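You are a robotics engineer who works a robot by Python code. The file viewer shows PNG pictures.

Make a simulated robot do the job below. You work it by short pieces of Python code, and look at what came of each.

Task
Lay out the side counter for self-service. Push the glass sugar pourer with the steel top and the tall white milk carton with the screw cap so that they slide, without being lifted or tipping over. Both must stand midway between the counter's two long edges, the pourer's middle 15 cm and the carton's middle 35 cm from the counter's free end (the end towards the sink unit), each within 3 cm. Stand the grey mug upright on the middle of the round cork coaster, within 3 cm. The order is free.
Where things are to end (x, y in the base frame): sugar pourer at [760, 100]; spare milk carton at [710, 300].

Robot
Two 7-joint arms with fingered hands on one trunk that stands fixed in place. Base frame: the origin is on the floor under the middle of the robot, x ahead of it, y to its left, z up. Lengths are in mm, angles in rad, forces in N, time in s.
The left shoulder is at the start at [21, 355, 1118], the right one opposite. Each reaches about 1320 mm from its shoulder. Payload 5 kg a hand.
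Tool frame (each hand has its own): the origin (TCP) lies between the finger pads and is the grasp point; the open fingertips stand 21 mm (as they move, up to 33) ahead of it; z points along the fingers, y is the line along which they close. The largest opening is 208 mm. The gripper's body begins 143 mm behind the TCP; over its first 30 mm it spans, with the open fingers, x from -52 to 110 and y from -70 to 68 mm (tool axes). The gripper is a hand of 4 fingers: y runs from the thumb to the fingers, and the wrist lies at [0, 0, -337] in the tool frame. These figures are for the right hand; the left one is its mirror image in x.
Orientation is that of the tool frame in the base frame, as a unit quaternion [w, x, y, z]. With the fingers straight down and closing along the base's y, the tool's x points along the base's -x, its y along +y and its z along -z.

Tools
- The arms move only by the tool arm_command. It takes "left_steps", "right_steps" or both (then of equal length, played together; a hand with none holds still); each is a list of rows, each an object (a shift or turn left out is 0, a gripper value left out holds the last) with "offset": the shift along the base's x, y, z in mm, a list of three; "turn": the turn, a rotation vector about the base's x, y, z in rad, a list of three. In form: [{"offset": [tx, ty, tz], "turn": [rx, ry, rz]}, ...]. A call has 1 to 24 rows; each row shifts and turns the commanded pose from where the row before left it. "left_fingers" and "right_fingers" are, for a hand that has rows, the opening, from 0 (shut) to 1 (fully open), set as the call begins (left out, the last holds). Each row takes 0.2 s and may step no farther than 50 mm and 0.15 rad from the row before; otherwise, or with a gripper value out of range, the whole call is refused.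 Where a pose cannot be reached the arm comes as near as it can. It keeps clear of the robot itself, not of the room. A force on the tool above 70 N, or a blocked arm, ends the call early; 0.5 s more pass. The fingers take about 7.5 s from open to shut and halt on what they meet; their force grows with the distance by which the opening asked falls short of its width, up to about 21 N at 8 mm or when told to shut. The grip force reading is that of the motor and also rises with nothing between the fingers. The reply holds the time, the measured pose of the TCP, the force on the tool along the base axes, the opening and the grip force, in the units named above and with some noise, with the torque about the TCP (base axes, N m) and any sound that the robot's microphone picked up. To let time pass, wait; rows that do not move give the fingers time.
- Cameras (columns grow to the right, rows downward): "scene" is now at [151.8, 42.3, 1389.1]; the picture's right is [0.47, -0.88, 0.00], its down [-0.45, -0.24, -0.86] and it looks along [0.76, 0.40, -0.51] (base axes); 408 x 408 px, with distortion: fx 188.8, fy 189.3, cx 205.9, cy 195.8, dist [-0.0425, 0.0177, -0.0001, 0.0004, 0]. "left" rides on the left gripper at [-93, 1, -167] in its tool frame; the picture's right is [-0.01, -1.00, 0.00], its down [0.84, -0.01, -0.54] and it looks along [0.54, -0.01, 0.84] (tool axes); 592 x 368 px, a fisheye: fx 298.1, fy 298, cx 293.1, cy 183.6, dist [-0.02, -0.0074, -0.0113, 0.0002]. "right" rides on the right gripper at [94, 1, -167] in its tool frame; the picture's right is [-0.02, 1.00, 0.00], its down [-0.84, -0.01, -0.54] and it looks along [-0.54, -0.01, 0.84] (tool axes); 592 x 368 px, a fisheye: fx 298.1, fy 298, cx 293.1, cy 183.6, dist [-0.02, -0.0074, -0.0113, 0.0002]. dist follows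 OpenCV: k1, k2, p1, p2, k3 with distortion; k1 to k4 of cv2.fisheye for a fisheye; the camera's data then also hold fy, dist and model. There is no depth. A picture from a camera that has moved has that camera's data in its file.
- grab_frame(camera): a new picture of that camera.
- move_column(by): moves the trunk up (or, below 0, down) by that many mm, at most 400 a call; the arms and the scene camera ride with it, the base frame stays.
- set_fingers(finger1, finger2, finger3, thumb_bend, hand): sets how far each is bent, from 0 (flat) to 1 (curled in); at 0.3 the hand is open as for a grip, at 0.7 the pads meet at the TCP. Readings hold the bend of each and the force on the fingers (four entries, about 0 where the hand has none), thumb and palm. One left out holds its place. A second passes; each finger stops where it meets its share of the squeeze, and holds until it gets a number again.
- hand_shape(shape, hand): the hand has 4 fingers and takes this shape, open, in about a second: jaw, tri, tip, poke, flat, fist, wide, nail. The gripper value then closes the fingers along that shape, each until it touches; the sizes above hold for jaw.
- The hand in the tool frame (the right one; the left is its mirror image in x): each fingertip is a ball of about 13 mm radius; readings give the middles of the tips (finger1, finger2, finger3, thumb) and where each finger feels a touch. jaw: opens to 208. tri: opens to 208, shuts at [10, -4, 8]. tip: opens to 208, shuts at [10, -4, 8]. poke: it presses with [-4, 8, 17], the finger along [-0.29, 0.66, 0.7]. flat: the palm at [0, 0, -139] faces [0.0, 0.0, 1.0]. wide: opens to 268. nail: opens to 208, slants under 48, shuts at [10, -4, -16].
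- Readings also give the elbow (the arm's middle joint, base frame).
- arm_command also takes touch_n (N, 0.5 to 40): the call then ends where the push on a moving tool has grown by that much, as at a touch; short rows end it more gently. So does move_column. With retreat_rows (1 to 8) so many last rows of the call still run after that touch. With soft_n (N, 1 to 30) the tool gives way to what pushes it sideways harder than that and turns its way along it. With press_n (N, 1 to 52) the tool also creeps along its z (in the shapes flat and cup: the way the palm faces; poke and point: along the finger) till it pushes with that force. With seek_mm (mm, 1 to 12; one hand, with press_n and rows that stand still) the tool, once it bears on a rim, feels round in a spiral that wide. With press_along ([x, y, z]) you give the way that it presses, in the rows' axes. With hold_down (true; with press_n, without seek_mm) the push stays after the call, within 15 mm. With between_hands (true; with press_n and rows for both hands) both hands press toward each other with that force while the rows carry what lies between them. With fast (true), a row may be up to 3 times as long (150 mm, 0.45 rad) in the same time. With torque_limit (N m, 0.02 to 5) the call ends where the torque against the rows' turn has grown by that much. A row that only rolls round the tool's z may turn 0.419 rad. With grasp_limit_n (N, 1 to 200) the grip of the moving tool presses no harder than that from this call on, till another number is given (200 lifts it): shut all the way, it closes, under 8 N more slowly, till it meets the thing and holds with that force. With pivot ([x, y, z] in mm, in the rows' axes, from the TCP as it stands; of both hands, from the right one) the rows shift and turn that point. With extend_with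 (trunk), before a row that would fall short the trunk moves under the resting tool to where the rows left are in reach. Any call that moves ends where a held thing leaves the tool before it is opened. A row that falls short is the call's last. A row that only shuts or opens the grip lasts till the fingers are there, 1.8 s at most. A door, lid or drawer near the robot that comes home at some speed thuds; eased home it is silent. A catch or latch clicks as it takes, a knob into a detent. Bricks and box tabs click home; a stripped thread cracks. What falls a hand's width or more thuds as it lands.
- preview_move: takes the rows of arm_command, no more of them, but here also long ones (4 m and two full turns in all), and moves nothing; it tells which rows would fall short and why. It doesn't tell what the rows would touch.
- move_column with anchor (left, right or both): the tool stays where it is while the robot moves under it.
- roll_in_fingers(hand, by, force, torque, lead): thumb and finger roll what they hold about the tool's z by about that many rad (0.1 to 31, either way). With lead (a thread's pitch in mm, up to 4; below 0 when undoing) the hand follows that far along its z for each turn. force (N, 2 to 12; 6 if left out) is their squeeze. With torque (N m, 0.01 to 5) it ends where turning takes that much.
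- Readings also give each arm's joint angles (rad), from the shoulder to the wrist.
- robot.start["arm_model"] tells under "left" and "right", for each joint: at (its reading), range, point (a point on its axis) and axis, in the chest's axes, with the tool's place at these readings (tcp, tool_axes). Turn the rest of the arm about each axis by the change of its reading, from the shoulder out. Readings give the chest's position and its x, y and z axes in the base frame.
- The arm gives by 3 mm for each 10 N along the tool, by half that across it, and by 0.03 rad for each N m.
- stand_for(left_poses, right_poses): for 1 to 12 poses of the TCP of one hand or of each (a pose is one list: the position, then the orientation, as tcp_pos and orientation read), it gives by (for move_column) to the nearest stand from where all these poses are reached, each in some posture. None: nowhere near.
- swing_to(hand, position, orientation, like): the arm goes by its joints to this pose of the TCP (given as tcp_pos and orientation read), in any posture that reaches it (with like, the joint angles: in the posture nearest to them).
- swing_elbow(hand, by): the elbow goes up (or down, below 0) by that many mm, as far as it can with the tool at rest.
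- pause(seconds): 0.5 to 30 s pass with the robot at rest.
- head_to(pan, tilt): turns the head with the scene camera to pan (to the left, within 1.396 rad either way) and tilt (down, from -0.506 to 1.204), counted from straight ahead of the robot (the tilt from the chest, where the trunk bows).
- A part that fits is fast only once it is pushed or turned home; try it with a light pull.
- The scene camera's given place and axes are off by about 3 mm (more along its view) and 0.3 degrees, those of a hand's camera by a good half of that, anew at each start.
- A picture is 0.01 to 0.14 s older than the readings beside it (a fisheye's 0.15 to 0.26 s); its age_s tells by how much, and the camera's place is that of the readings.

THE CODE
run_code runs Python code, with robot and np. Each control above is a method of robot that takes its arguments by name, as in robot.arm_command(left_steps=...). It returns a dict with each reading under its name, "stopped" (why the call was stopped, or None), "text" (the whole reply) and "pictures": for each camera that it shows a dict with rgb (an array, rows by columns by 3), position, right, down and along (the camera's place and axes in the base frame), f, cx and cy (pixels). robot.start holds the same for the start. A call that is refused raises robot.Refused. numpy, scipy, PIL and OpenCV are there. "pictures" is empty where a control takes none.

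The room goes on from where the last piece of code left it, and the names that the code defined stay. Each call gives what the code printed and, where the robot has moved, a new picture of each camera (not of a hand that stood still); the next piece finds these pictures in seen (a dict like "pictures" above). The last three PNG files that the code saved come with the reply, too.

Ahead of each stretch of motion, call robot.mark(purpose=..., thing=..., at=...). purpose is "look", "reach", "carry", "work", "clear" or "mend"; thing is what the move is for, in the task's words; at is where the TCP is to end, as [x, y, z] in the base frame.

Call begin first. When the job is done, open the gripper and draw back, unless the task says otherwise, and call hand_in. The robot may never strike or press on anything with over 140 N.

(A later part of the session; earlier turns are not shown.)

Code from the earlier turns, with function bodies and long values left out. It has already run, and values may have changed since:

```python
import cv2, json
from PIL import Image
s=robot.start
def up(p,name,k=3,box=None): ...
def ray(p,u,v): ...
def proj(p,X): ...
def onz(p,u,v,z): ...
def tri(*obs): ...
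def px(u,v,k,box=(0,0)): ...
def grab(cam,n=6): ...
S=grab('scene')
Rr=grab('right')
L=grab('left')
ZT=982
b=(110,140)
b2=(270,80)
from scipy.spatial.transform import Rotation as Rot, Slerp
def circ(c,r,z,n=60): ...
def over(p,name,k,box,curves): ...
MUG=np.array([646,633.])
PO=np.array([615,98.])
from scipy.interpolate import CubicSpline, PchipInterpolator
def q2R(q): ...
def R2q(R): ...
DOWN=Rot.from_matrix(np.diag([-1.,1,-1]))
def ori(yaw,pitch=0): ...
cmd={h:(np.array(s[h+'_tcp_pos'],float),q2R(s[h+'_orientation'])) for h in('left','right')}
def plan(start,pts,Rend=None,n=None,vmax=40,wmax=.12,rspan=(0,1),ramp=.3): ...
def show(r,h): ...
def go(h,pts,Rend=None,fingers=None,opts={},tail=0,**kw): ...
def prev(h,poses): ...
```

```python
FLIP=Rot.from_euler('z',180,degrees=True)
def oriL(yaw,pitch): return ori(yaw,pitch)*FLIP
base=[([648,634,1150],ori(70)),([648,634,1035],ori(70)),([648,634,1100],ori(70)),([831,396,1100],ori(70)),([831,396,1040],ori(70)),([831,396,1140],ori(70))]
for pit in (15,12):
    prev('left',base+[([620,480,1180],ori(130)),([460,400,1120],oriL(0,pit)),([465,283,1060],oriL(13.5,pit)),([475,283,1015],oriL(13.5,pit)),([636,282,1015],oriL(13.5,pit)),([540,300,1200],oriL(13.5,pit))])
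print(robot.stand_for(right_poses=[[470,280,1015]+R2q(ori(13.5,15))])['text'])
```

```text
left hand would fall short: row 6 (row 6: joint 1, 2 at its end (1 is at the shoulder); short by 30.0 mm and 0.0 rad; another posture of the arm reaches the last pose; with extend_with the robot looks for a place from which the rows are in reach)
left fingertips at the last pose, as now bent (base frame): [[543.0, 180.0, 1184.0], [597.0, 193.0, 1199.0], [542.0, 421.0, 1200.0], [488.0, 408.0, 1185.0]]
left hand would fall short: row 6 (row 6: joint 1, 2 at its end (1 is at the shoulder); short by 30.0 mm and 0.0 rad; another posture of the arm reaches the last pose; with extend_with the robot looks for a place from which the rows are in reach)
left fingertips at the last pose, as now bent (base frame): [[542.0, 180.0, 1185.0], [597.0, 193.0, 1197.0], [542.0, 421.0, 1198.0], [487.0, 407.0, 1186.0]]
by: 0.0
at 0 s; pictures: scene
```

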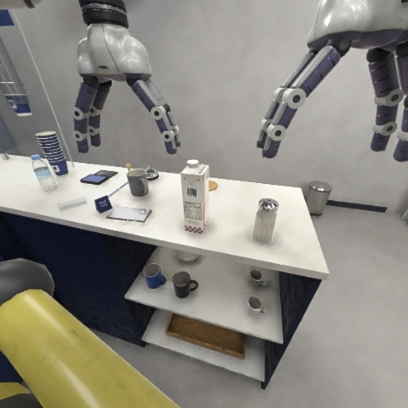

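```python
PO=np.array([613.5,94.]);PG=np.array([760,100.5])
robot.mark(purpose='reach',thing='sugar pourer',at=[528,90,1014])
r=go('right',[[528,62,1180],[520,90,1055]],ori(2.5,10),fingers=16/208,n=24,ramp=.25)
```

```text
t 5.2 stopped None
  tcp_pos [519.6, 90.9, 1055.0]
  orientation [0.086, -0.023, 0.996, 0.001]
  wrist_force [0.5, 0.9, 1.3]
  ft_torque [-0.01, 0.01, 0.02]
  opening 16.5
  gripper_force 0.0
  finger forces [0.1, 0.1, 0.1, 0.0, 0.0, 0.0]
  fingertips [[29.0, 21.3, 8.3], [-28.5, 21.2, 8.2], [-29.9, -20.7, 8.7], [29.1, -20.1, 8.0]]
  joint angles [2.416, 0.086, -1.868, 1.768, -0.93, 1.264, 3.005]
  elbow [371.3, -365.2, 1493.0]
 chest [2.2, -0.6, 1118.0] [("right joints allow a turn about the tool's z of", [0.524, -6.109])]
at 5 s; pictures: scene, right
```

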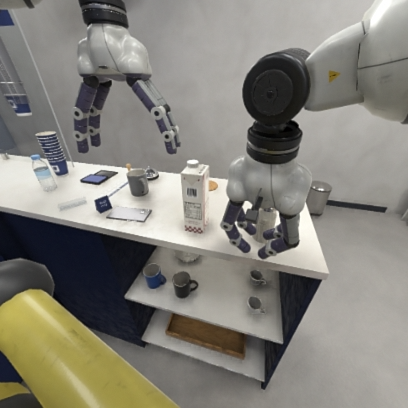

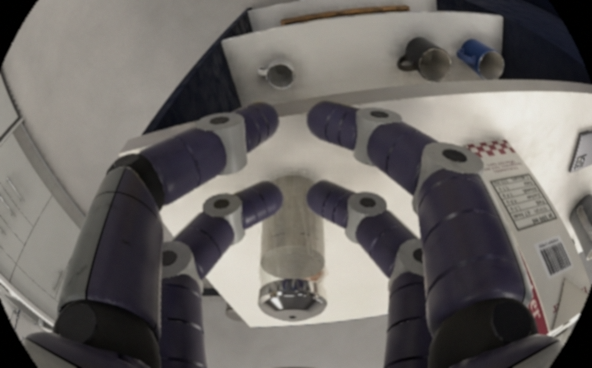

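```python
R1=grab('right')
over(R1,'a.png',6,(220,150,370,330),[circ(PO,32,ZT),circ(PO,27,ZT+122),circ(PO,2,1117)])
E0=np.array([562.1,-90.3]);dl=np.array([-.222,.975])
edge=lambda z:np.array([[*(E0+dl*t),z] for t in np.linspace(0,700,50)])
over(R1,'b.png',3,(130,40,592,300),[edge(ZT),np.array([[527,320.5,ZT],[542.5,263,ZT],[607,279,ZT]])])
prev('right',[([530,90.5,1015],ori(2.5,10)),([690,97.5,1015],ori(2.5,10)),([650,90,1030],ori(2.5,10)),([560,-50,1200],ori(15,5))])
```

```text
every row is in reach
right fingertips at the last pose, as now bent (base frame): [[526.0, -37.0, 1189.0], [582.0, -22.0, 1194.0], [593.0, -63.0, 1194.0], [537.0, -78.0, 1189.0]]
at 5 s; pictures: scene, a.png, b.png
```

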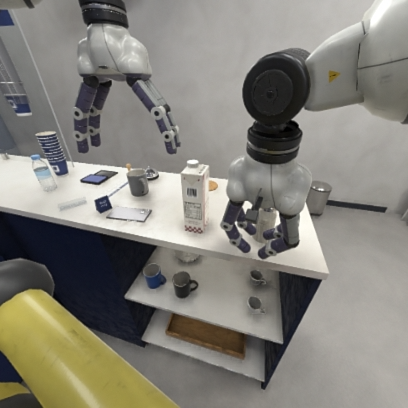

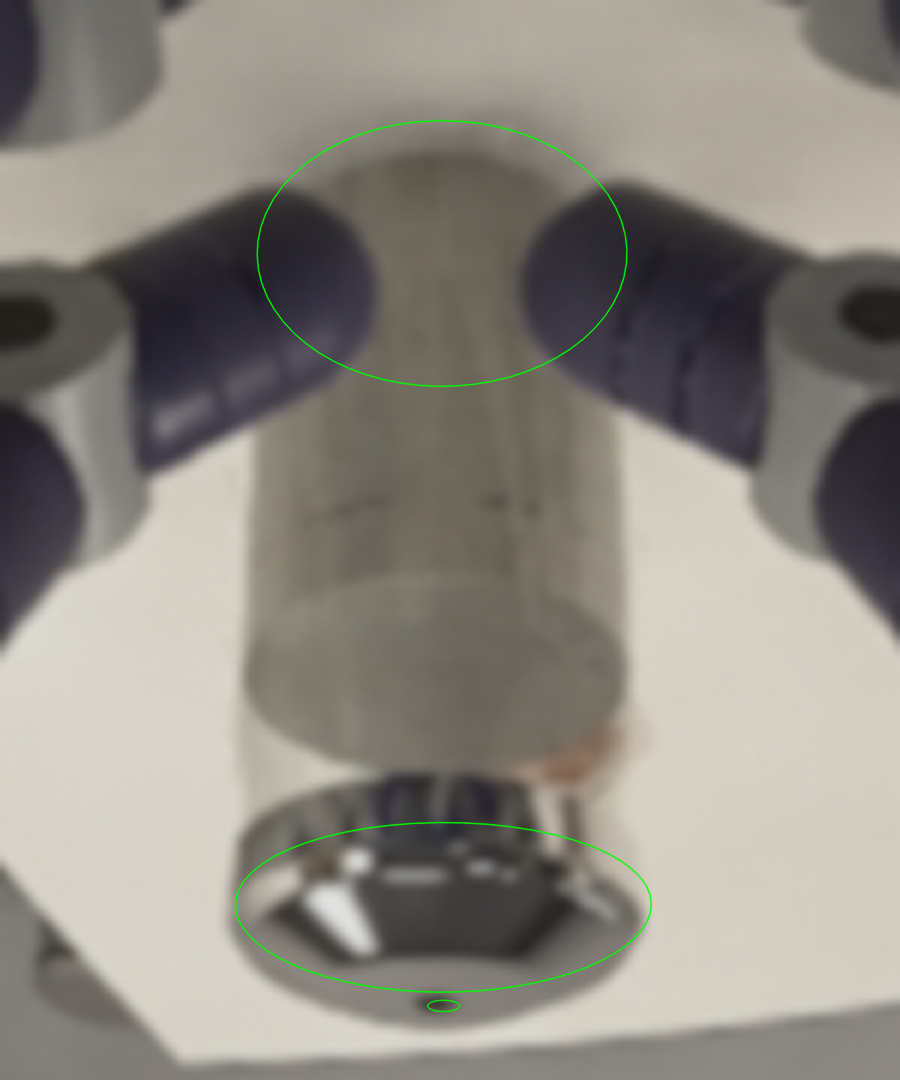

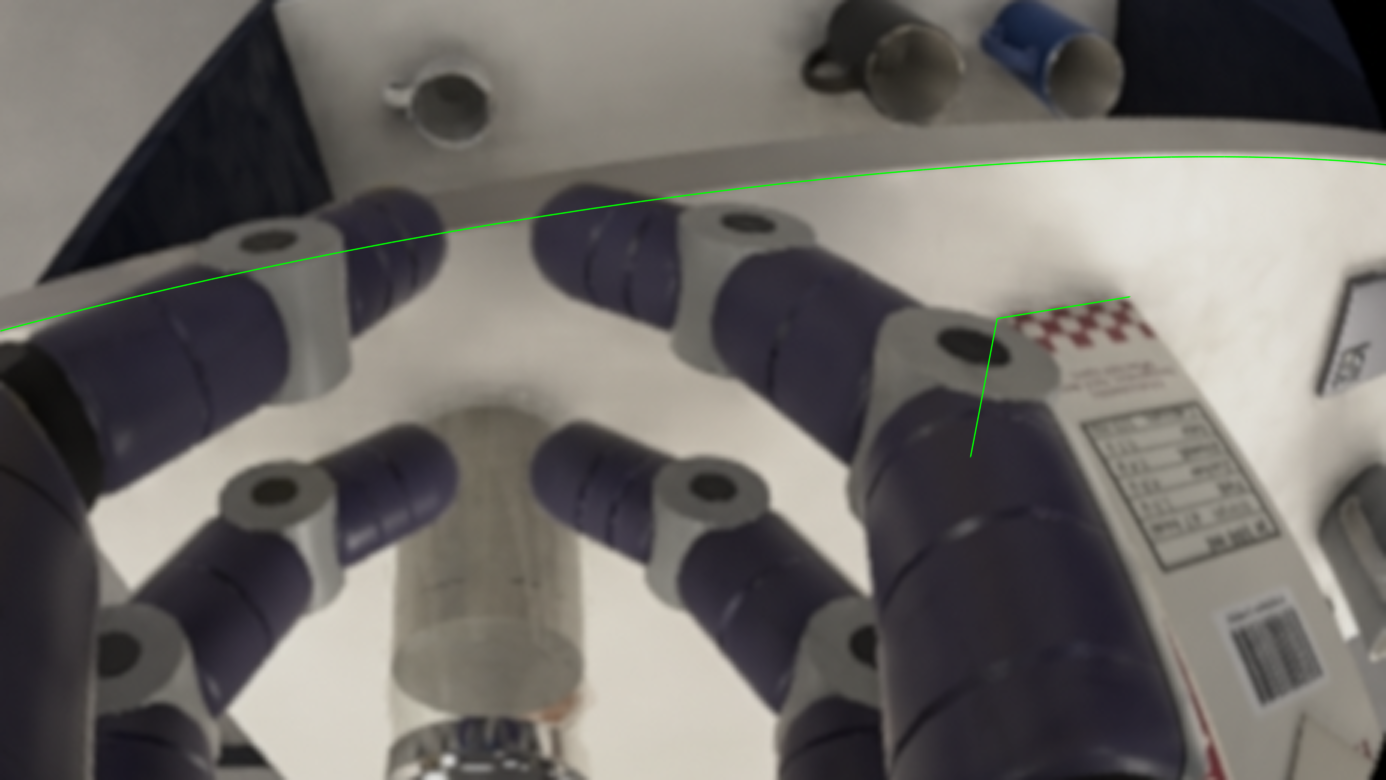

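```python
dP=(PG-PO)/np.linalg.norm(PG-PO)
def tcpP(c): return [*(c-dP*69.5),1015]
rows,e=plan(cmd['right'],[[523,90.2,1025],tcpP(PO-dP*10)],n=6)
robot.arm_command(right_steps=rows);cmd['right']=e
robot.mark(purpose='work',thing='sugar pourer',at=tcpP(PG))
r=go('right',[tcpP(PO+dP*55)],n=14,ramp=.2)
up(seen['right'] if not r['pictures'] else r['pictures']['right'],'a.png',2)
```

```text
t 9.8 stopped None
  tcp_pos [598.0, 94.1, 1014.8]
  orientation [0.085, -0.023, 0.996, 0.002]
  wrist_force [-1.1, -0.5, 0.2]
  ft_torque [0.03, -0.01, 0.0]
  opening 16.5
  gripper_force 0.1
  finger forces [0.1, 0.5, 0.4, 0.1, 0.0, 0.1]
  fingertips [[29.0, 21.3, 8.3], [-29.9, 21.2, 9.0], [-29.1, -21.6, 9.4], [29.1, -20.1, 8.0]]
  joint angles [2.426, 0.007, -2.058, 1.642, -0.852, 1.147, 2.827]
  elbow [369.8, -326.3, 1488.7]
 chest [2.0, 0.7, 1116.7] [('right_touch', [None, [-40.2, 16.7, 10.9], [-39.9, -16.1, 11.0], None]), ("right joints allow a turn about the tool's z of", [0.524, -6.109])]
at 10 s; pictures: scene, right, a.png
```

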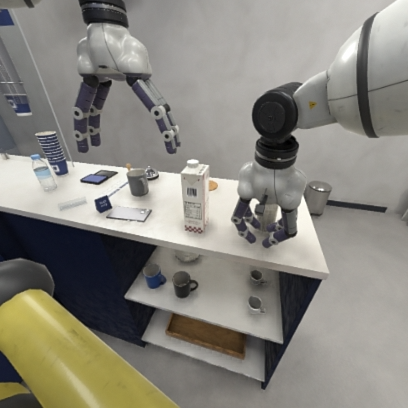

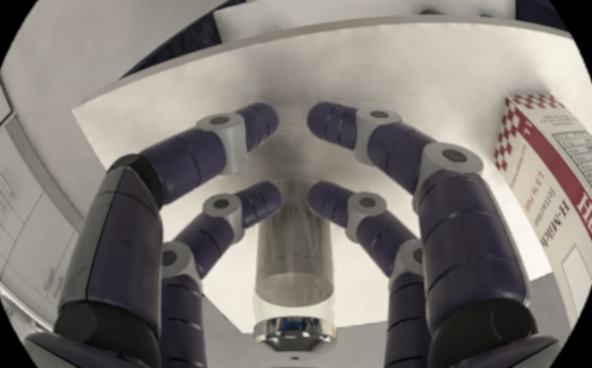

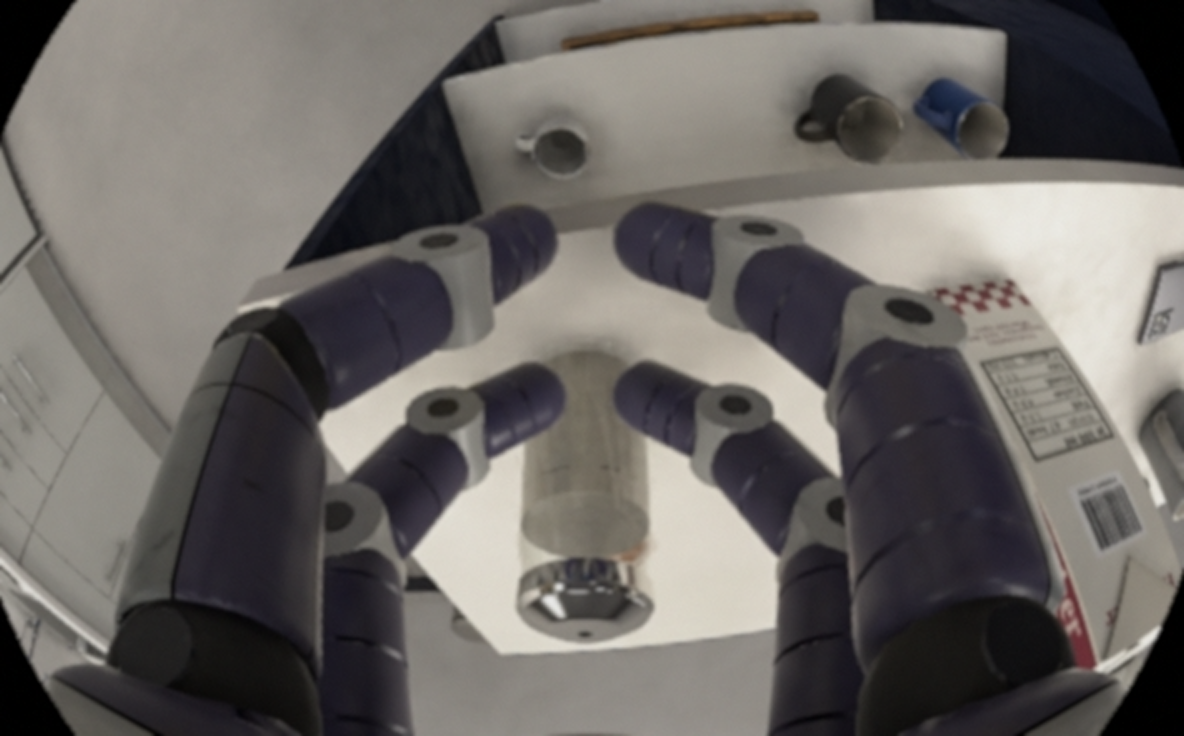

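```python
r=go('right',[tcpP(PG+dP*1)],n=18,ramp=.15,opts=dict(touch_n=4))
R2=grab('right');S2=grab('scene')
cv=[circ(PG,32,ZT),circ(PG,27,ZT+122),circ(PG,2,1117)]
over(R2,'a.png',4,(200,150,390,368),cv)
```

```text
t 14.6 stopped None
  tcp_pos [690.0, 97.4, 1014.8]
  orientation [0.086, -0.023, 0.996, 0.002]
  wrist_force [-1.5, -0.7, 0.3]
  ft_torque [-0.02, -0.09, -0.03]
  opening 15.6
  gripper_force 0.1
  finger forces [0.1, 0.6, 0.7, 0.0, 0.0, 0.0]
  fingertips [[29.0, 21.3, 8.3], [-29.9, 21.2, 9.0], [-29.1, -21.6, 9.4], [29.1, -20.1, 8.0]]
  joint angles [2.323, -0.033, -2.091, 1.417, -0.871, 1.213, 2.69]
  elbow [405.1, -304.6, 1449.6]
 chest [2.0, 0.7, 1116.7] [('right_touch', [None, [-42.2, 17.5, 11.1], [-40.8, -16.2, 11.3], None]), ("right joints allow a turn about the tool's z of", [0.524, -5.76])]
at 15 s; pictures: scene, right, a.png
```

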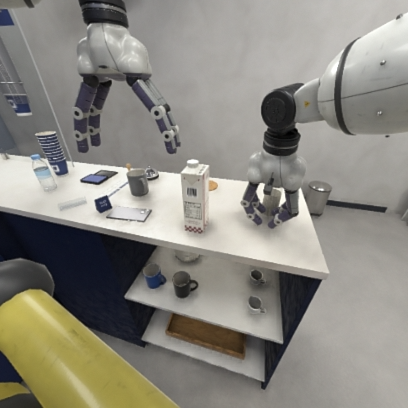

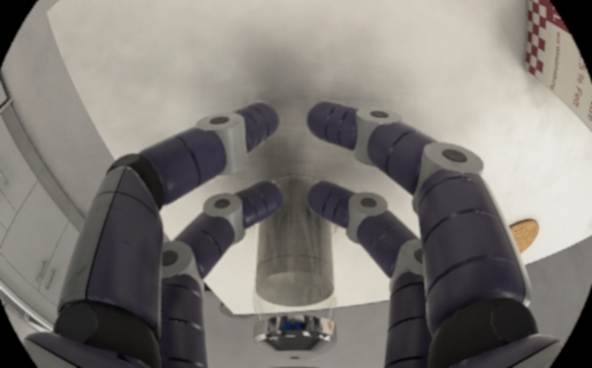

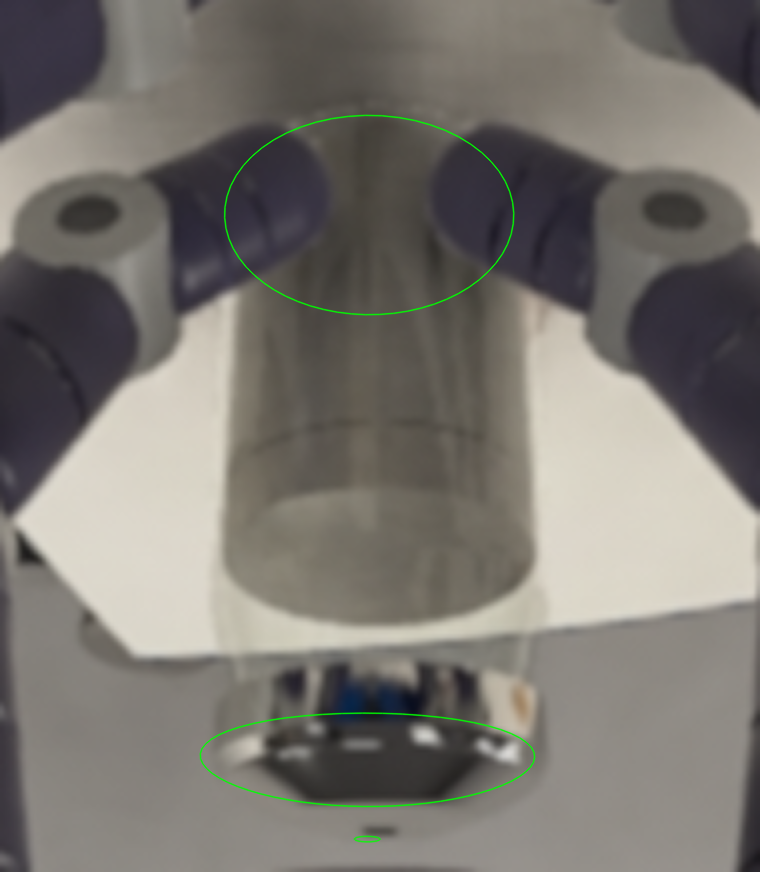

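```python
robot.mark(purpose='clear',thing='sugar pourer',at=[590,-60,1190])
r=go('right',[[655,93,1025],[590,-60,1190]],ori(15,5),fingers=1.0,n=12,rspan=(.15,1))
robot.mark(purpose='reach',thing='grey mug',at=[648,634,1035])
r=go('left',[[590,565,1235],[648,634,1150]],ori(70),fingers=140/208,n=12)
L1=grab('left');R3=grab('right');S3=grab('scene')
MUG=np.array([648,634.])
over(L1,'a.png',2.5,(0,0,592,368),[circ(MUG,37,ZT),circ(MUG,38,ZT+95)])
```

```text
t 17.4 stopped None
  tcp_pos [588.4, -60.0, 1189.7]
  orientation [0.044, -0.128, 0.991, 0.007]
  wrist_force [0.2, 0.5, -0.2]
  ft_torque [-0.03, 0.04, -0.03]
  opening 207.7
  gripper_force 0.0
  finger forces [0.0, 0.1, 0.1, 0.1, 0.1, 0.0]
  fingertips [[29.4, 117.7, 8.5], [-29.0, 116.3, 8.1], [-29.7, -117.1, 8.1], [29.3, -117.5, 9.6]]
  joint angles [2.508, 0.314, -1.95, 1.607, -0.766, 1.491, 2.424]
  elbow [329.7, -482.1, 1507.5]
 chest [2.1, 0.9, 1116.7] [("right joints allow a turn about the tool's z of", [1.047, -5.76])]
t 20.3 stopped None
  tcp_pos [648.7, 635.1, 1148.7]
  orientation [0.0, -0.572, 0.82, -0.001]
  wrist_force [-0.3, -0.2, -0.1]
  ft_torque [0.03, -0.02, 0.02]
  opening 140.4
  gripper_force 0.0
  finger forces [0.1, 0.1, 0.1, 0.0, 0.1, 0.0]
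  fingertips [[-29.2, 82.8, 8.8], [28.9, 84.0, 8.7], [29.0, -83.0, 9.3], [-29.4, -82.6, 9.0]]
  joint angles [-0.339, 2.382, 0.372, 1.461, -0.812, 1.566, -0.166]
  elbow [183.2, 696.0, 1463.1]
 chest [2.0, 0.7, 1117.1] [("left joints allow a turn about the tool's z of", [2.967, -3.316])]
at 20 s; pictures: scene, right, left, a.png
```

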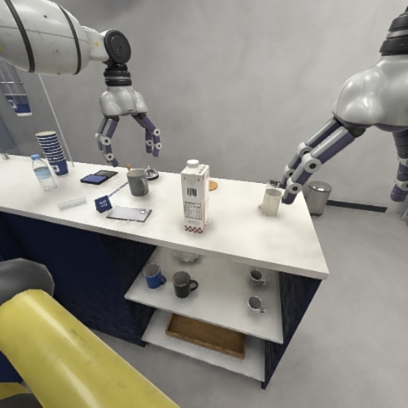

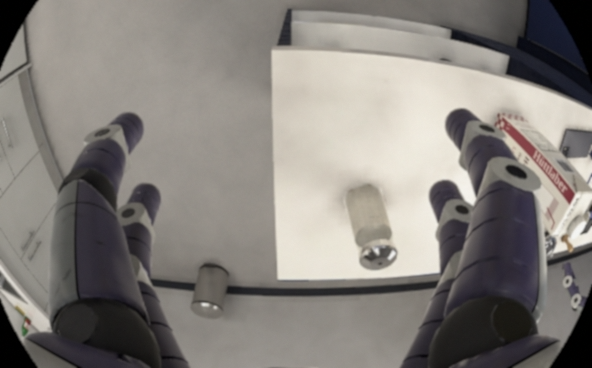

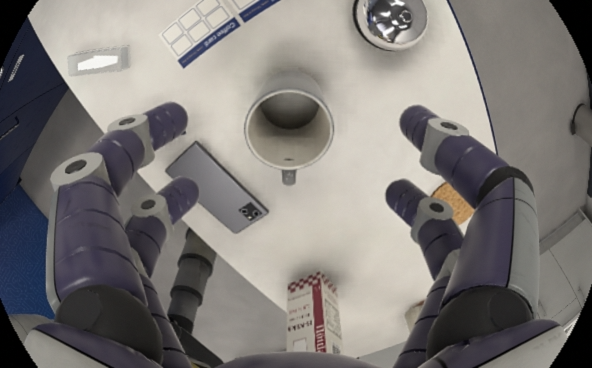

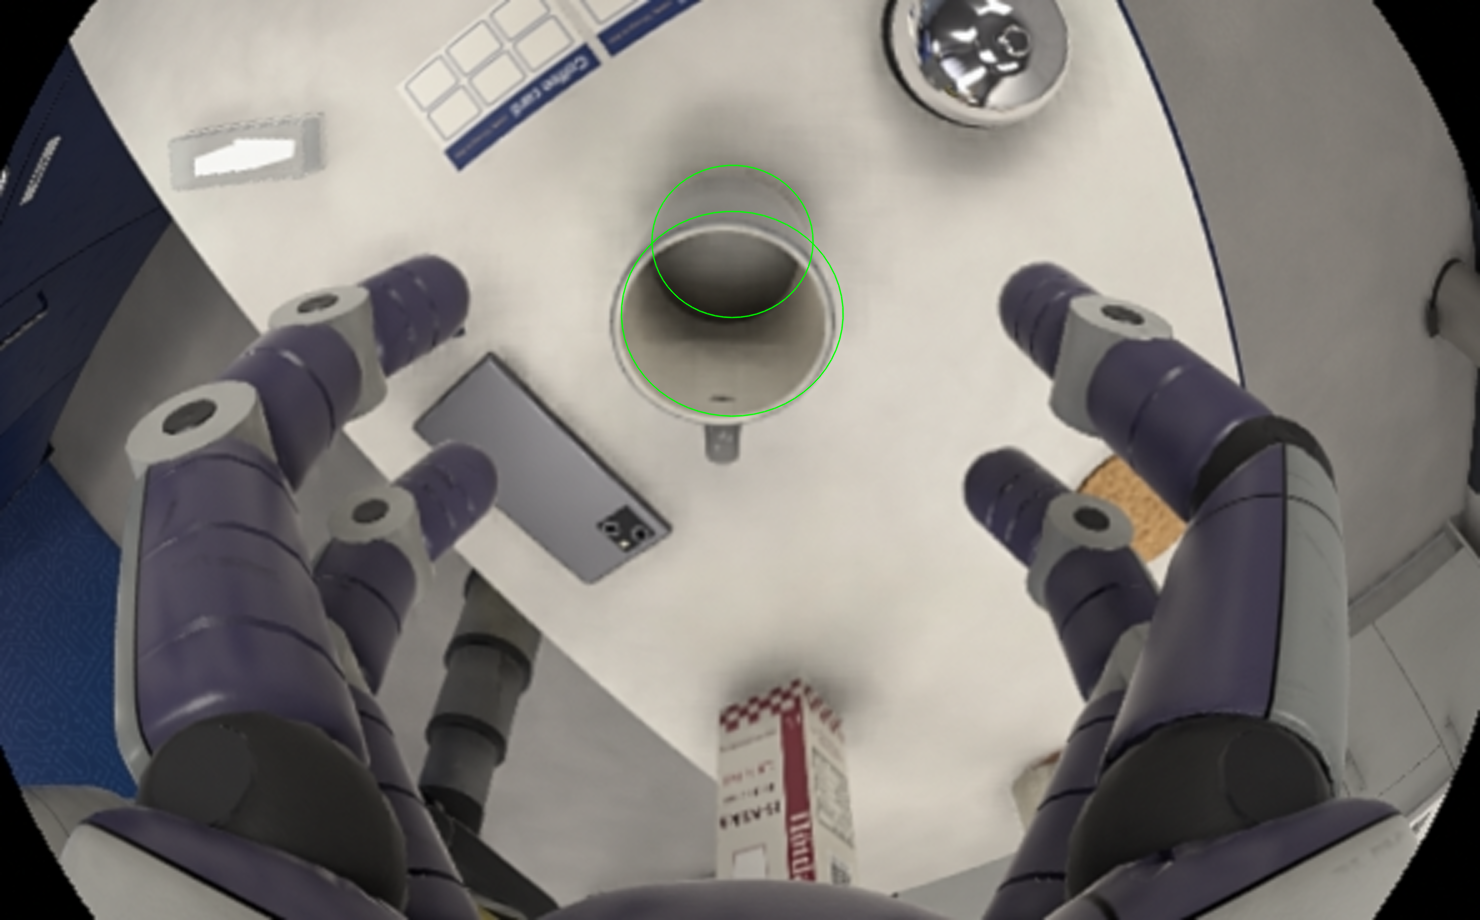

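```python
rim=[(611,322),(836,320),(724,222),(724,425)]
for z in (1074,1077,1080):
    q=np.array([onz(L1,*px(u,v,2.5),z) for u,v in rim]);print(z,(q[0]+q[1])/2,(q[2]+q[3])/2,np.linalg.norm(q[0]-q[1]),np.linalg.norm(q[2]-q[3]))
print(tri((L1,*px(724,327,2.5)),(S,*px(299,315,14,(115,150)))))
print('bell',onz(L1,*px(975,40,2.5),ZT+10))
# coaster: fit from colour mask in the start picture of the right camera
im=Rr['rgb'].astype(int);m=(im[...,0]-im[...,2]>65);m[:225]=0;m[275:]=0;m[:,:370]=0;m[:,430:]=0
c=max(cv2.findContours(m.astype(np.uint8),cv2.RETR_EXTERNAL,cv2.CHAIN_APPROX_NONE)[0],key=len)[:,0]
Q=np.array([onz(Rr,u,v,ZT+4) for u,v in c])[:,:2]
sol=np.linalg.lstsq(np.c_[2*Q,np.ones(len(Q))],(Q**2).sum(1),rcond=None)[0];CO=sol[:2];print('coaster',CO,np.sqrt(sol[2]+CO@CO))
over(L1,'a.png',8,(400,160,500,250),[circ(CO,50,ZT+4)])
prev('left',[([645,631,1035],ori(70)),([648,628,1075],ori(70)),([831,396,1075],ori(100)),([831,396,1040],ori(100)),([831,396,1105],ori(100))])
```

```text
1074 [ 644.662  633.431 1074.   ] [ 643.732  630.101 1074.   ] 78.35886149999024 77.13506554691615
1077 [ 645.099  634.55  1077.   ] [ 644.181  631.261 1077.   ] 77.38019128974882 76.17168004882811
1080 [ 645.537  635.669 1080.   ] [ 644.631  632.422 1080.   ] 76.4015210795075 75.20829455074008
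(array([ 644.9,  631.5, 1076.7]), [0.6, 0.6])
bell [779.502 695.018 992.   ]
coaster [833.089 399.26 ] 46.25200191516533
every row is in reach
left fingertips at the last pose, as now bent (base frame): [[745.0, 410.0, 1095.0], [755.0, 353.0, 1095.0], [918.0, 382.0, 1096.0], [908.0, 439.0, 1096.0]]
at 20 s; pictures: scene, a.png
```

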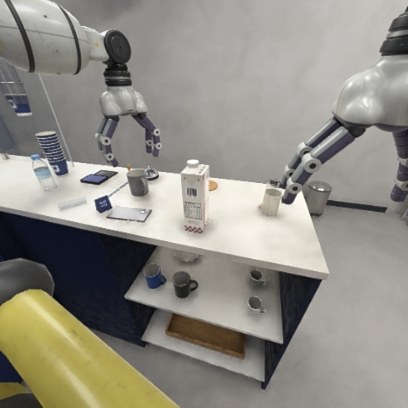

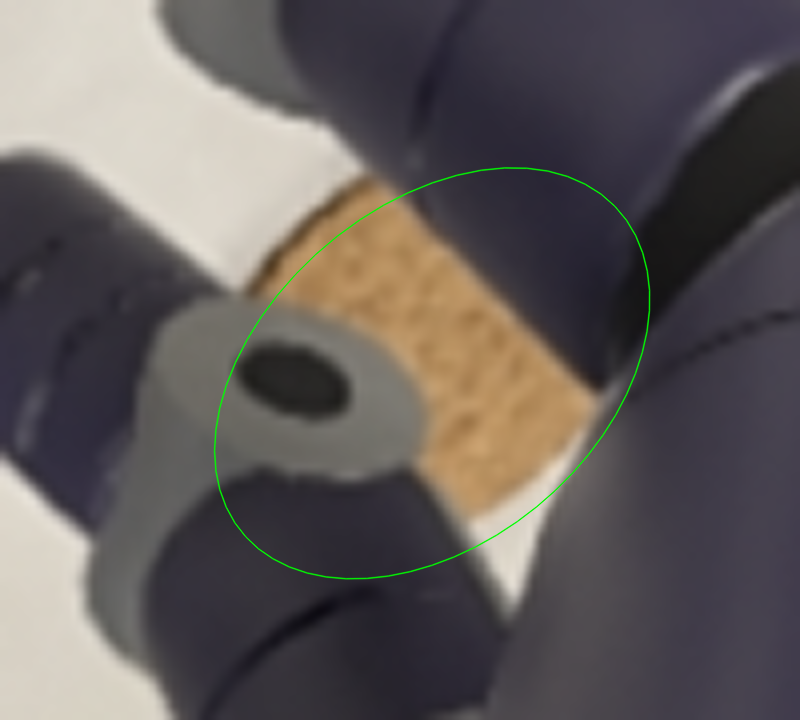

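```python
robot.mark(purpose='reach',thing='grey mug',at=[644,631,1045])
r=go('left',[[644.3,631,1105],[644,631,1046]],fingers=100/208,n=7)
r=robot.arm_command(left_steps=[dict(offset=[0,0,0])],left_fingers=0.0,grasp_limit_n=16);show(r,'left')
```

```text
t 22.0 stopped None
  tcp_pos [643.7, 631.5, 1045.2]
  orientation [0.001, -0.571, 0.821, -0.001]
  wrist_force [-0.3, -0.5, 0.2]
  ft_torque [0.02, 0.01, 0.0]
  opening 99.6
  gripper_force 0.0
  finger forces [0.1, 0.1, 0.0, 0.0, 0.0, 0.0]
  fingertips [[-29.0, 63.1, 9.0], [29.3, 63.3, 8.7], [29.2, -63.2, 8.5], [-28.8, -61.5, 7.7]]
  joint angles [-0.367, 2.321, 0.314, 1.618, -0.88, 1.405, -0.103]
  elbow [184.1, 720.7, 1433.2]
 chest [2.0, 0.7, 1117.1] [("left joints allow a turn about the tool's z of", [2.967, -3.316])]
t 25.0 stopped None
  tcp_pos [644.6, 631.8, 1045.0]
  orientation [0.001, -0.571, 0.821, -0.001]
  wrist_force [0.2, 0.2, 0.8]
  ft_torque [0.06, -0.03, 0.03]
  opening 53.2
  gripper_force 16.7
  finger forces [11.3, 14.9, 16.3, 0.0, 10.5, 0.1]
  fingertips [[-29.6, 35.4, 8.0], [29.7, 39.9, 7.5], [29.0, -41.2, 7.4], [-29.8, -36.3, 7.1]]
  joint angles [-0.368, 2.323, 0.316, 1.618, -0.88, 1.403, -0.101]
  elbow [184.1, 720.7, 1433.2]
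 chest [2.2, 0.8, 1117.0] [('left_mean force', [-0.17, -0.01, 0.04]), ('left_touch', [[-22.0, 30.4, 6.7], [25.1, 30.8, 7.9], [25.6, -32.1, 7.5], [-22.0, -30.2, 6.6]]), ('right_mean force', [-0.04, 0.12, 0.02]), ("left joints allow a turn about the tool's z of", [2.967, -3.316])]
at 25 s; pictures: scene, left
```

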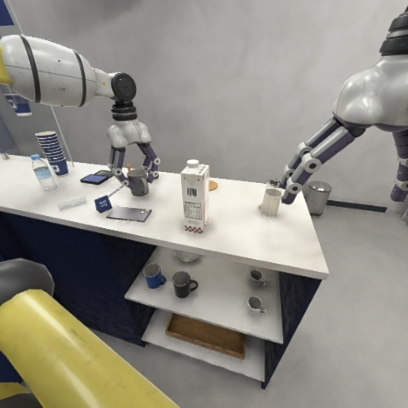

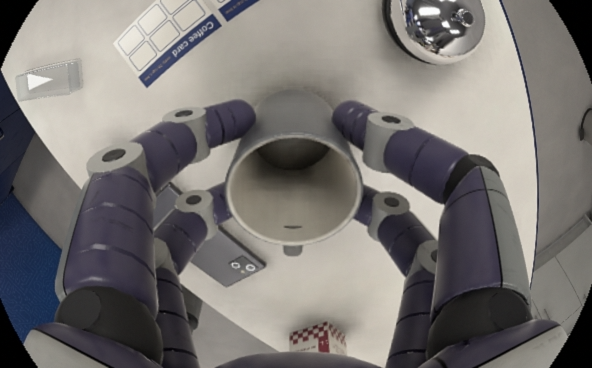

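```python
robot.mark(purpose='carry',thing='grey mug',at=[829,402,1050])
r=go('left',[[648,626,1080],[737,516,1095],[822,410,1085],[829,402,1068]],ori(100),n=16,rspan=(.12,.92))
L2=grab('left');S4=grab('scene');R4=grab('right')
CO=np.array([829,402.])
over(L2,'a.png',4,(180,50,410,280),[circ(CO,48,ZT+4)])
over(S4,'b.png',10,(175,145,245,215),[circ(CO,48,ZT+4)])
```

```text
t 28.8 stopped None
  tcp_pos [830.4, 401.1, 1068.4]
  orientation [-0.001, 0.766, -0.643, 0.0]
  wrist_force [-0.8, -0.1, -3.1]
  ft_torque [0.02, 0.02, 0.0]
  opening 53.2
  gripper_force 16.0
  finger forces [11.2, 15.2, 16.2, 0.0, 10.6, 0.0]
  fingertips [[-29.6, 35.4, 8.0], [29.7, 39.9, 7.5], [29.0, -41.2, 7.4], [-29.8, -36.3, 7.1]]
  joint angles [-1.026, 2.56, 1.192, 1.169, -1.14, 1.686, 0.702]
  elbow [410.2, 608.1, 1334.3]
 chest [1.3, 0.2, 1118.6] [('left_touch', [[-22.3, 29.6, 7.5], [23.7, 31.5, 8.2], [25.0, -32.5, 7.9], [-22.5, -29.8, 6.8]]), ("left joints allow a turn about the tool's z of", [3.665, -2.269])]
at 29 s; pictures: scene, left, a.png, b.png
```

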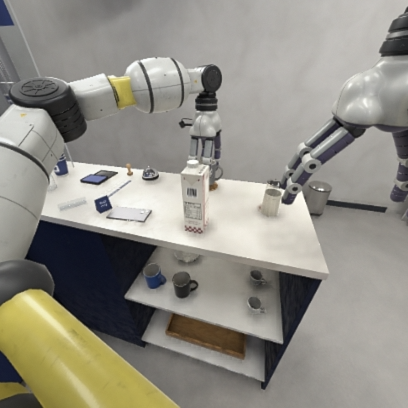

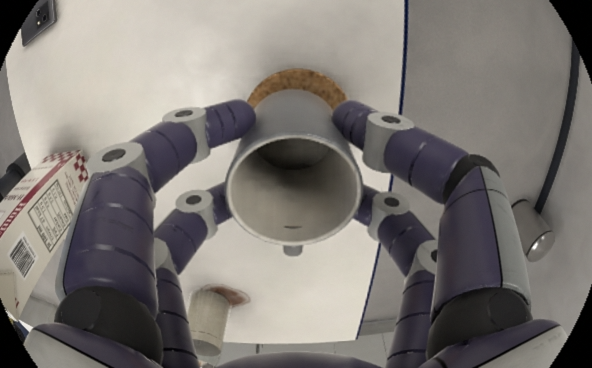

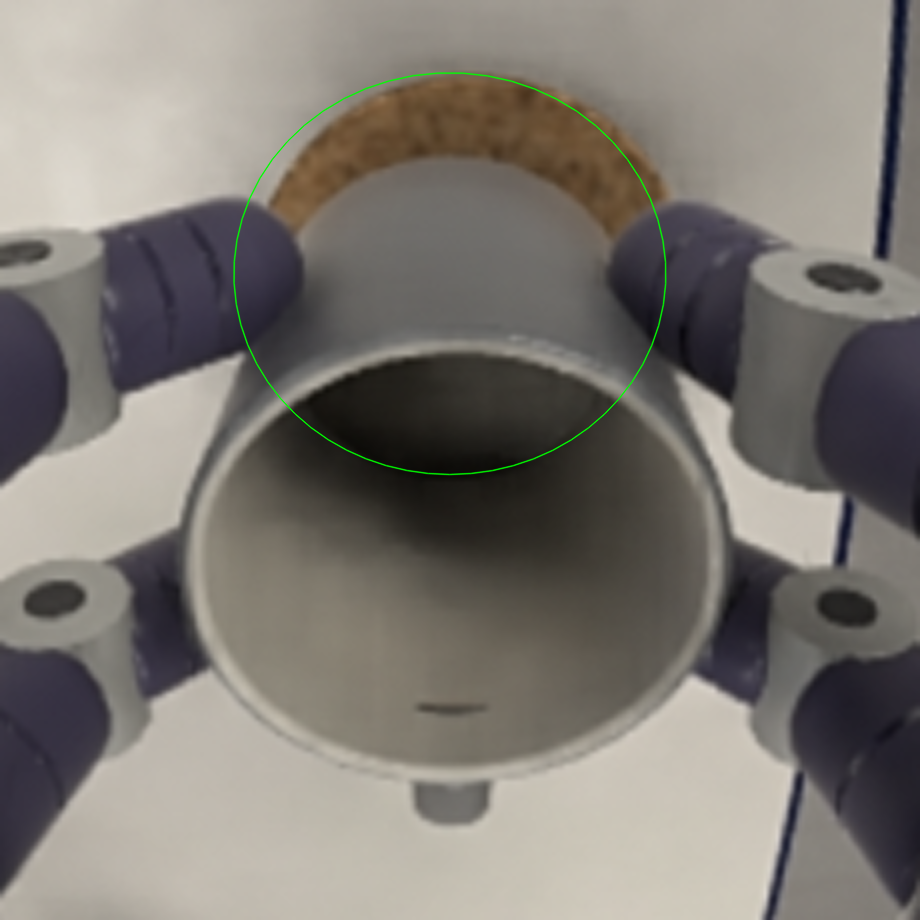

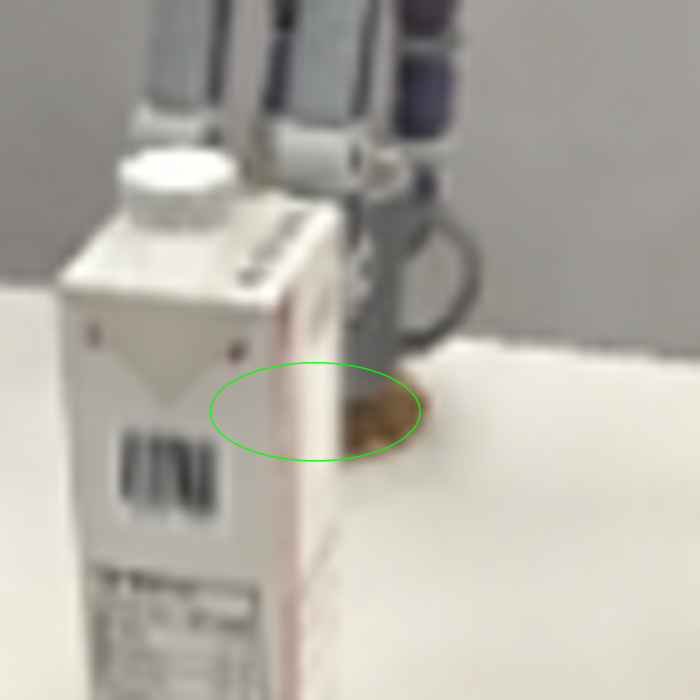

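```python
rows=[dict(offset=o) for o in ([1,0.3,-4],[.7,0.3,-4.5],[0,0,-4.5],[0,0,-3],[0,0,-2],[0,0,-2],[0,0,-2],[0,0,-2],[0,0,-2])]
r=robot.arm_command(left_steps=rows,touch_n=3);show(r,'left')
cmd['left']=(np.array(r['left_tcp_pos'],float),q2R(r['left_orientation']))
```

```text
t 30.8 stopped stopped in row 8 (left hand): the force on the tool changed by as much as was asked; the commanded pose now lies on the row's line, as far along as the tool got
  tcp_pos [833.2, 402.1, 1051.0]
  orientation [0.0, 0.766, -0.643, 0.0]
  wrist_force [1.1, 0.1, -1.4]
  ft_torque [0.0, 0.05, 0.02]
  opening 52.6
  gripper_force 15.6
  finger forces [11.7, 15.6, 17.4, 0.1, 10.5, 0.1]
  fingertips [[-29.6, 35.4, 8.0], [29.7, 39.9, 7.5], [29.0, -41.2, 7.4], [-29.8, -36.3, 7.1]]
  joint angles [-1.035, 2.553, 1.175, 1.185, -1.138, 1.658, 0.705]
  elbow [409.0, 607.3, 1329.5]
 chest [1.1, 0.2, 1118.6] [('left_touch', [[-21.7, 30.5, 8.1], [25.1, 30.9, 8.3], [25.1, -32.5, 7.8], [-22.1, -29.5, 7.4]]), ("left joints allow a turn about the tool's z of", [3.665, -2.269]), ('stopped in row 8 (left hand)', "the force on the tool changed by as much as was asked; the commanded pose now lies on the row's line, as far along as the tool got")]
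at 31 s; pictures: scene, left
```

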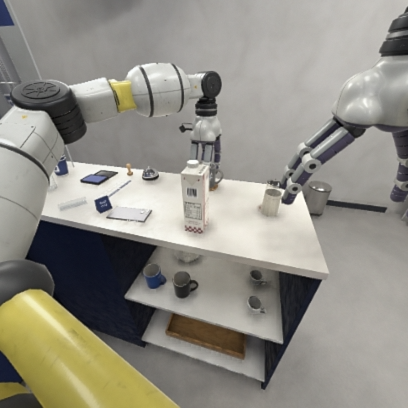

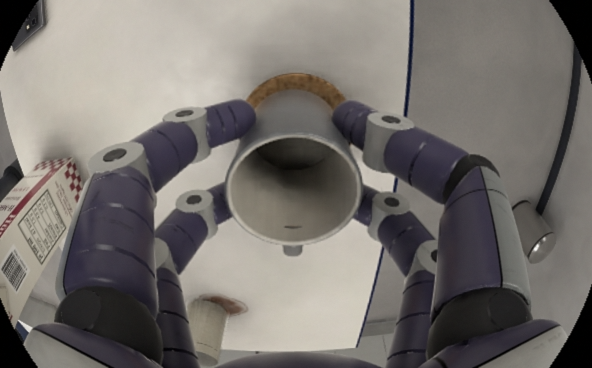

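```python
CA=np.array([567,299.6]);CG=np.array([710,300.5]);ya=np.radians(13.5);nC=np.array([np.cos(ya),np.sin(ya)]);lC=np.array([-nC[1],nC[0]])
import itertools
def boxpts(lo,hi,n=5): return np.array(list(itertools.product(*[np.linspace(a,b,n) for a,b in zip(lo,hi)])))
HM=np.r_[boxpts([-43,-50,-5],[43,50,21]),boxpts([-47,-100,-140],[47,100,-15]),boxpts([-56,-72,-337],[56,72,-140]),boxpts([-115,-25,-200],[-50,25,-143])]
def clear(start,rows):
    p,R=start;out=[]
    for w in rows:
        p=p+w['offset'];R=Rot.from_rotvec(w['turn'])*R;X=p+R.apply(HM)
        l=np.c_[(X[:,:2]-CA)@nC,(X[:,:2]-CA)@lC,X[:,2]-1095]
        out.append(int(np.linalg.norm(np.maximum(np.abs(l)-[34,30,113],0),axis=1).min()))
    return out
rowsA,eA=plan(cmd['left'],[[827,430,1100],[770,490,1130],[600,505,1130],[455,420,1105],[445,335,1075],[466,283,1052]],oriL(13.5,12),n=24,rspan=(.17,.78),ramp=.2)
print(clear(cmd['left'],rowsA)); print(np.cumsum([w['offset'] for w in rowsA],0).round()+cmd['left'][0])
print(max(np.linalg.norm(w['turn']) for w in rowsA))
print(robot.preview_move(left_steps=rowsA)['text'])
```

```text
[146, 146, 147, 146, 140, 133, 118, 99, 82, 68, 61, 58, 56, 50, 41, 30, 15, 15, 24, 30, 29, 25, 22, 21]
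[[ 833.2  403.1 1054. ]
 [ 833.2  407.1 1064. ]
 [ 831.2  415.1 1080. ]
 [ 827.2  429.1 1099. ]
 [ 814.2  453.1 1115. ]
 [ 792.2  477.1 1126. ]
 [ 763.2  491.1 1130. ]
 [ 729.2  497.1 1130. ]
 [ 696.2  500.1 1130. ]
 [ 662.2  503.1 1130. ]
 [ 628.2  504.1 1130. ]
 [ 595.2  505.1 1130. ]
 [ 561.2  498.1 1128. ]
 [ 530.2  486.1 1125. ]
 [ 501.2  470.1 1120. ]
 [ 475.2  450.1 1114. ]
 [ 456.2  423.1 1106. ]
 [ 449.2  392.1 1096. ]
 [ 446.2  360.1 1084. ]
 [ 445.2  330.1 1073. ]
 [ 451.2  308.1 1064. ]
 [ 459.2  294.1 1057. ]
 [ 464.2  286.1 1053. ]
 [ 466.2  283.1 1052. ]]
0.14018362218057542
every row is in reach
left fingertips at the last pose, as now bent (base frame): [[447.0, 242.0, 1037.0], [503.0, 252.0, 1049.0], [484.0, 331.0, 1049.0], [429.0, 312.0, 1038.0]]
at 31 s; pictures: scene
```

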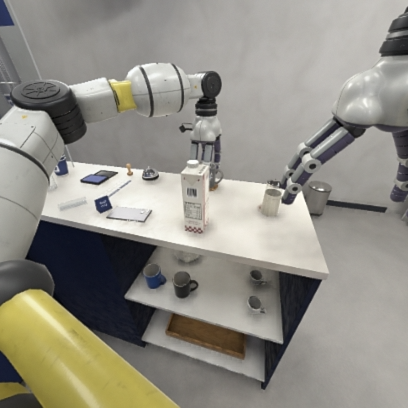

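```python
st=(np.array([824,450,1115.]),ori(100))
ptsB=[[770,495,1135],[600,520,1135],[445,455,1108],[436,340,1075],[462,282,1052]]
rowsB,eB=plan(st,ptsB,oriL(13.5,12),n=22,rspan=(.03,.7),ramp=.2)
cl=clear(st,rowsB);print(cl,max(np.linalg.norm(w['turn']) for w in rowsB))
t=robot.preview_move(left_steps=[dict(offset=(st[0]-cmd['left'][0]).tolist())]+rowsB)['text'];print(t)
assert t.startswith('every row') and min(cl)>=20 and max(np.linalg.norm(w['turn']) for w in rowsB)<.15
robot.mark(purpose='clear',thing='grey mug',at=st[0].tolist())
r=robot.arm_command(left_steps=[dict(offset=[0,0,0])],left_fingers=104/208);print(r['left_opening'],r['left_finger forces'])
assert r['left_opening']>95
r=go('left',[[831,412,1085],st[0]],st[1],n=5)
assert not r['stopped']
robot.mark(purpose='reach',thing='milk carton',at=[480,284,1015])
r=go('left',ptsB,oriL(13.5,12),fingers=13/208,n=22,rspan=(.03,.7),ramp=.2)
```

```text
[147, 144, 139, 131, 114, 99, 86, 77, 73, 72, 72, 69, 65, 56, 33, 24, 33, 38, 36, 30, 27, 25] 0.1389737703956722
every row is in reach
left fingertips at the last pose, as now bent (base frame): [[442.0, 241.0, 1037.0], [499.0, 251.0, 1049.0], [480.0, 330.0, 1049.0], [424.0, 311.0, 1038.0]]
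104.6 [0.0, 0.0, 0.0, 0.0, 0.1, 0.0]
t 34.3 stopped None
  tcp_pos [822.6, 451.0, 1113.8]
  orientation [0.001, 0.766, -0.642, 0.003]
  wrist_force [-0.6, 0.6, -0.1]
  ft_torque [-0.02, 0.06, 0.05]
  opening 104.6
  gripper_force 0.0
  finger forces [0.0, 0.1, 0.1, 0.1, 0.0, 0.1]
  fingertips [[-29.0, 65.3, 8.3], [29.8, 64.2, 9.5], [29.4, -65.0, 8.7], [-29.9, -64.6, 9.3]]
  joint angles [-0.974, 2.529, 1.18, 1.115, -1.129, 1.749, 0.621]
  elbow [393.5, 618.2, 1346.0]
 chest [1.4, 0.0, 1118.4] [("left joints allow a turn about the tool's z of", [3.665, -2.269])]
t 39.2 stopped None
  tcp_pos [458.8, 283.0, 1051.7]
  orientation [-0.015, 0.987, 0.119, 0.104]
  wrist_force [0.3, 0.0, -0.4]
  ft_torque [0.03, -0.02, 0.01]
  opening 12.0
  gripper_force 0.1
  finger forces [0.0, 0.1, 0.1, 0.0, 0.0, 0.1]
  fingertips [[-28.9, 19.3, 8.4], [28.7, 19.1, 8.2], [28.6, -18.9, 8.8], [-29.3, -18.9, 9.8]]
  joint angles [-0.332, 2.419, 0.873, 2.316, -0.97, 1.253, 3.016]
  elbow [177.3, 671.1, 1489.7]
 chest [1.0, 0.1, 1118.2] [("left joints allow a turn about the tool's z of", [6.283, 0.0])]
at 39 s; pictures: scene, left
```

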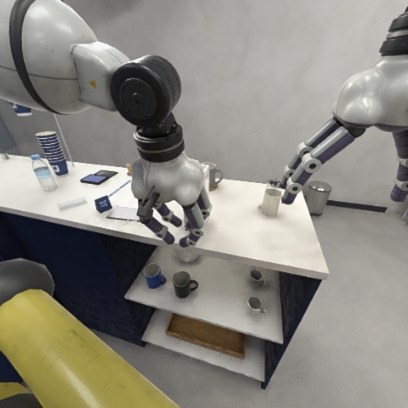

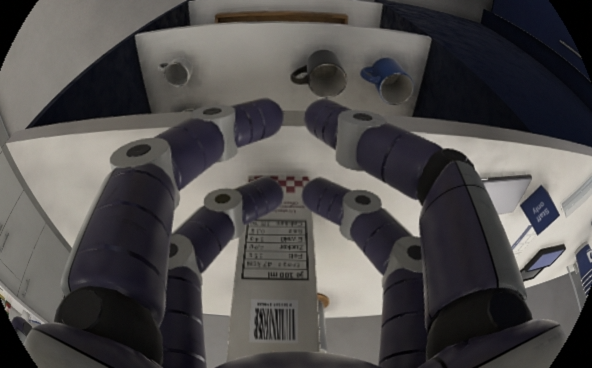

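```python
L3=grab('left')
def cart(c,yaw=13.5):
    a=np.radians(yaw);n=np.array([np.cos(a),np.sin(a)]);l=np.array([-n[1],n[0]])
    k=[c+n*i*33.5+l*j*29.7 for i,j in((-1,1),(-1,-1),(1,-1),(1,1),(-1,1))]
    seg=lambda A,B:np.linspace(A,B,12)
    return [seg([*k[i],z],[*k[i+1],z]) for i in range(4) for z in(ZT,1185)]+[seg([*q,ZT],[*q,1185]) for q in k[:4]]
over(L3,'a.png',5,(200,160,370,368),cart(CA))
def tcpC(c): return [*(c-nC*(33.5+43)+lC*3),1015]
print(tcpC(CA),tcpC(CG))
R_=oriL(13.5,12)
prev('left',[(np.array(tcpC(CA))-[12,0,0],R_),(tcpC((CA+CG)/2),R_),(tcpC(CG),R_),([590,290,1030],R_),([500,480,1200],oriL(-10,5))])
```

```text
[np.float64(491.91336499801), np.float64(284.6585394262163), 1015] [np.float64(634.91336499801), np.float64(285.55853942621627), 1015]
every row is in reach
left fingertips at the last pose, as now bent (base frame): [[467.0, 467.0, 1188.0], [524.0, 457.0, 1193.0], [530.0, 494.0, 1193.0], [473.0, 504.0, 1188.0]]
at 39 s; pictures: scene, a.png
```

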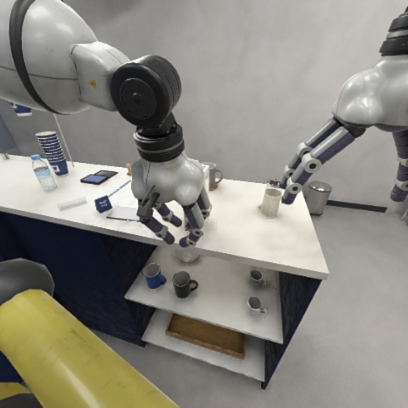

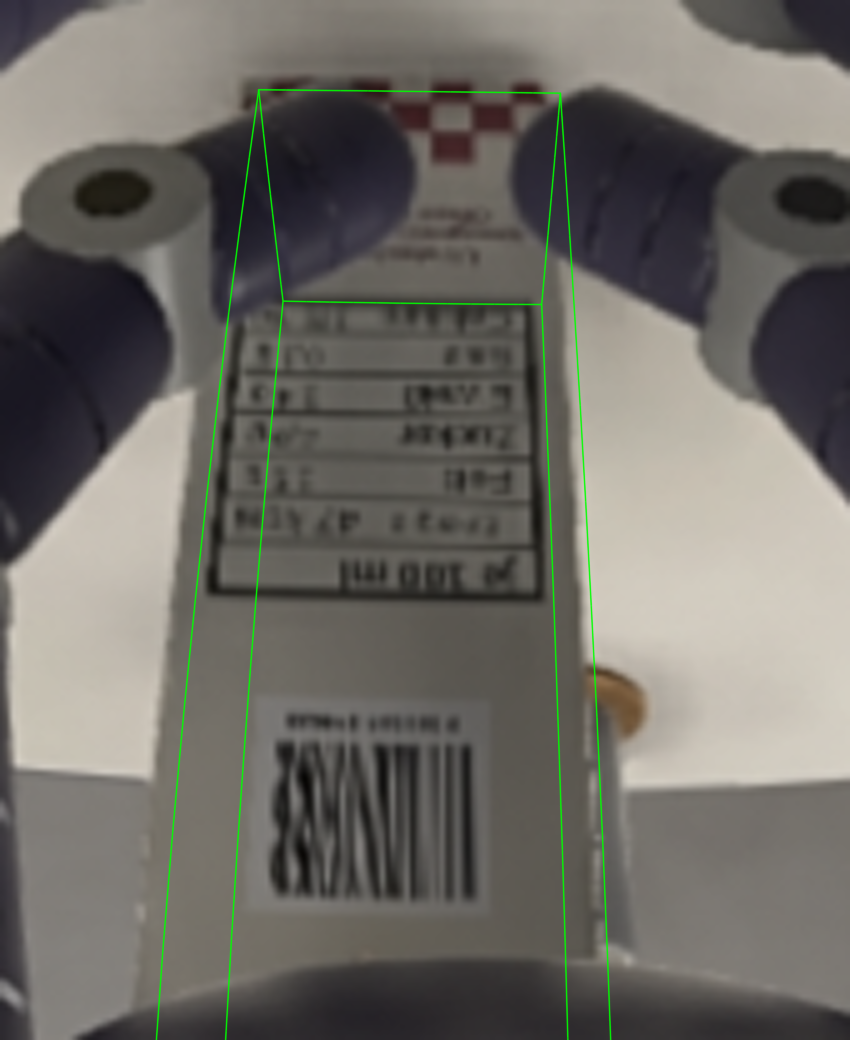

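```python
CA=np.array([566.3,296.5]);bias=np.array([2,-1,0.])
rows,e=plan(cmd['left'],[[469,281,1026],np.array(tcpC(CA))+bias-[10,0,0]],n=6)
r=robot.arm_command(left_steps=rows);cmd['left']=e;print(r['left_tcp_pos'],r['left_wrist_force'],r['stopped'])
assert not r['stopped']
robot.mark(purpose='work',thing='milk carton',at=[float(x) for x in tcpC(CG)])
Cm=CA+(CG-CA)*.35
r=go('left',[np.array(tcpC(Cm))+bias],n=14,ramp=.2)
over(grab('left'),'a.png',5,(200,160,370,368),cart(Cm))
```

```text
[481.9, 280.6, 1014.2] [0.7, 0.7, 0.4] None
t 43.9 stopped None
  tcp_pos [541.4, 283.0, 1013.9]
  orientation [-0.014, 0.987, 0.12, 0.105]
  wrist_force [-1.2, 0.5, 0.3]
  ft_torque [0.05, -0.03, 0.07]
  opening 11.9
  gripper_force 0.1
  finger forces [0.0, 0.6, 1.6, 0.0, 0.0, 0.0]
  fingertips [[-28.9, 19.3, 8.4], [28.7, 19.1, 8.2], [28.6, -18.9, 8.8], [-29.3, -18.9, 9.8]]
  joint angles [-0.426, 2.51, 0.768, 2.197, -1.038, 1.141, 2.939]
  elbow [226.5, 636.1, 1494.9]
 chest [1.0, 0.1, 1118.7] [('left_touch', [None, [41.6, 19.3, 10.8], [40.8, -18.5, 11.2], None]), ("left joints allow a turn about the tool's z of", [6.109, 0.0])]
at 44 s; pictures: scene, left, a.png
```

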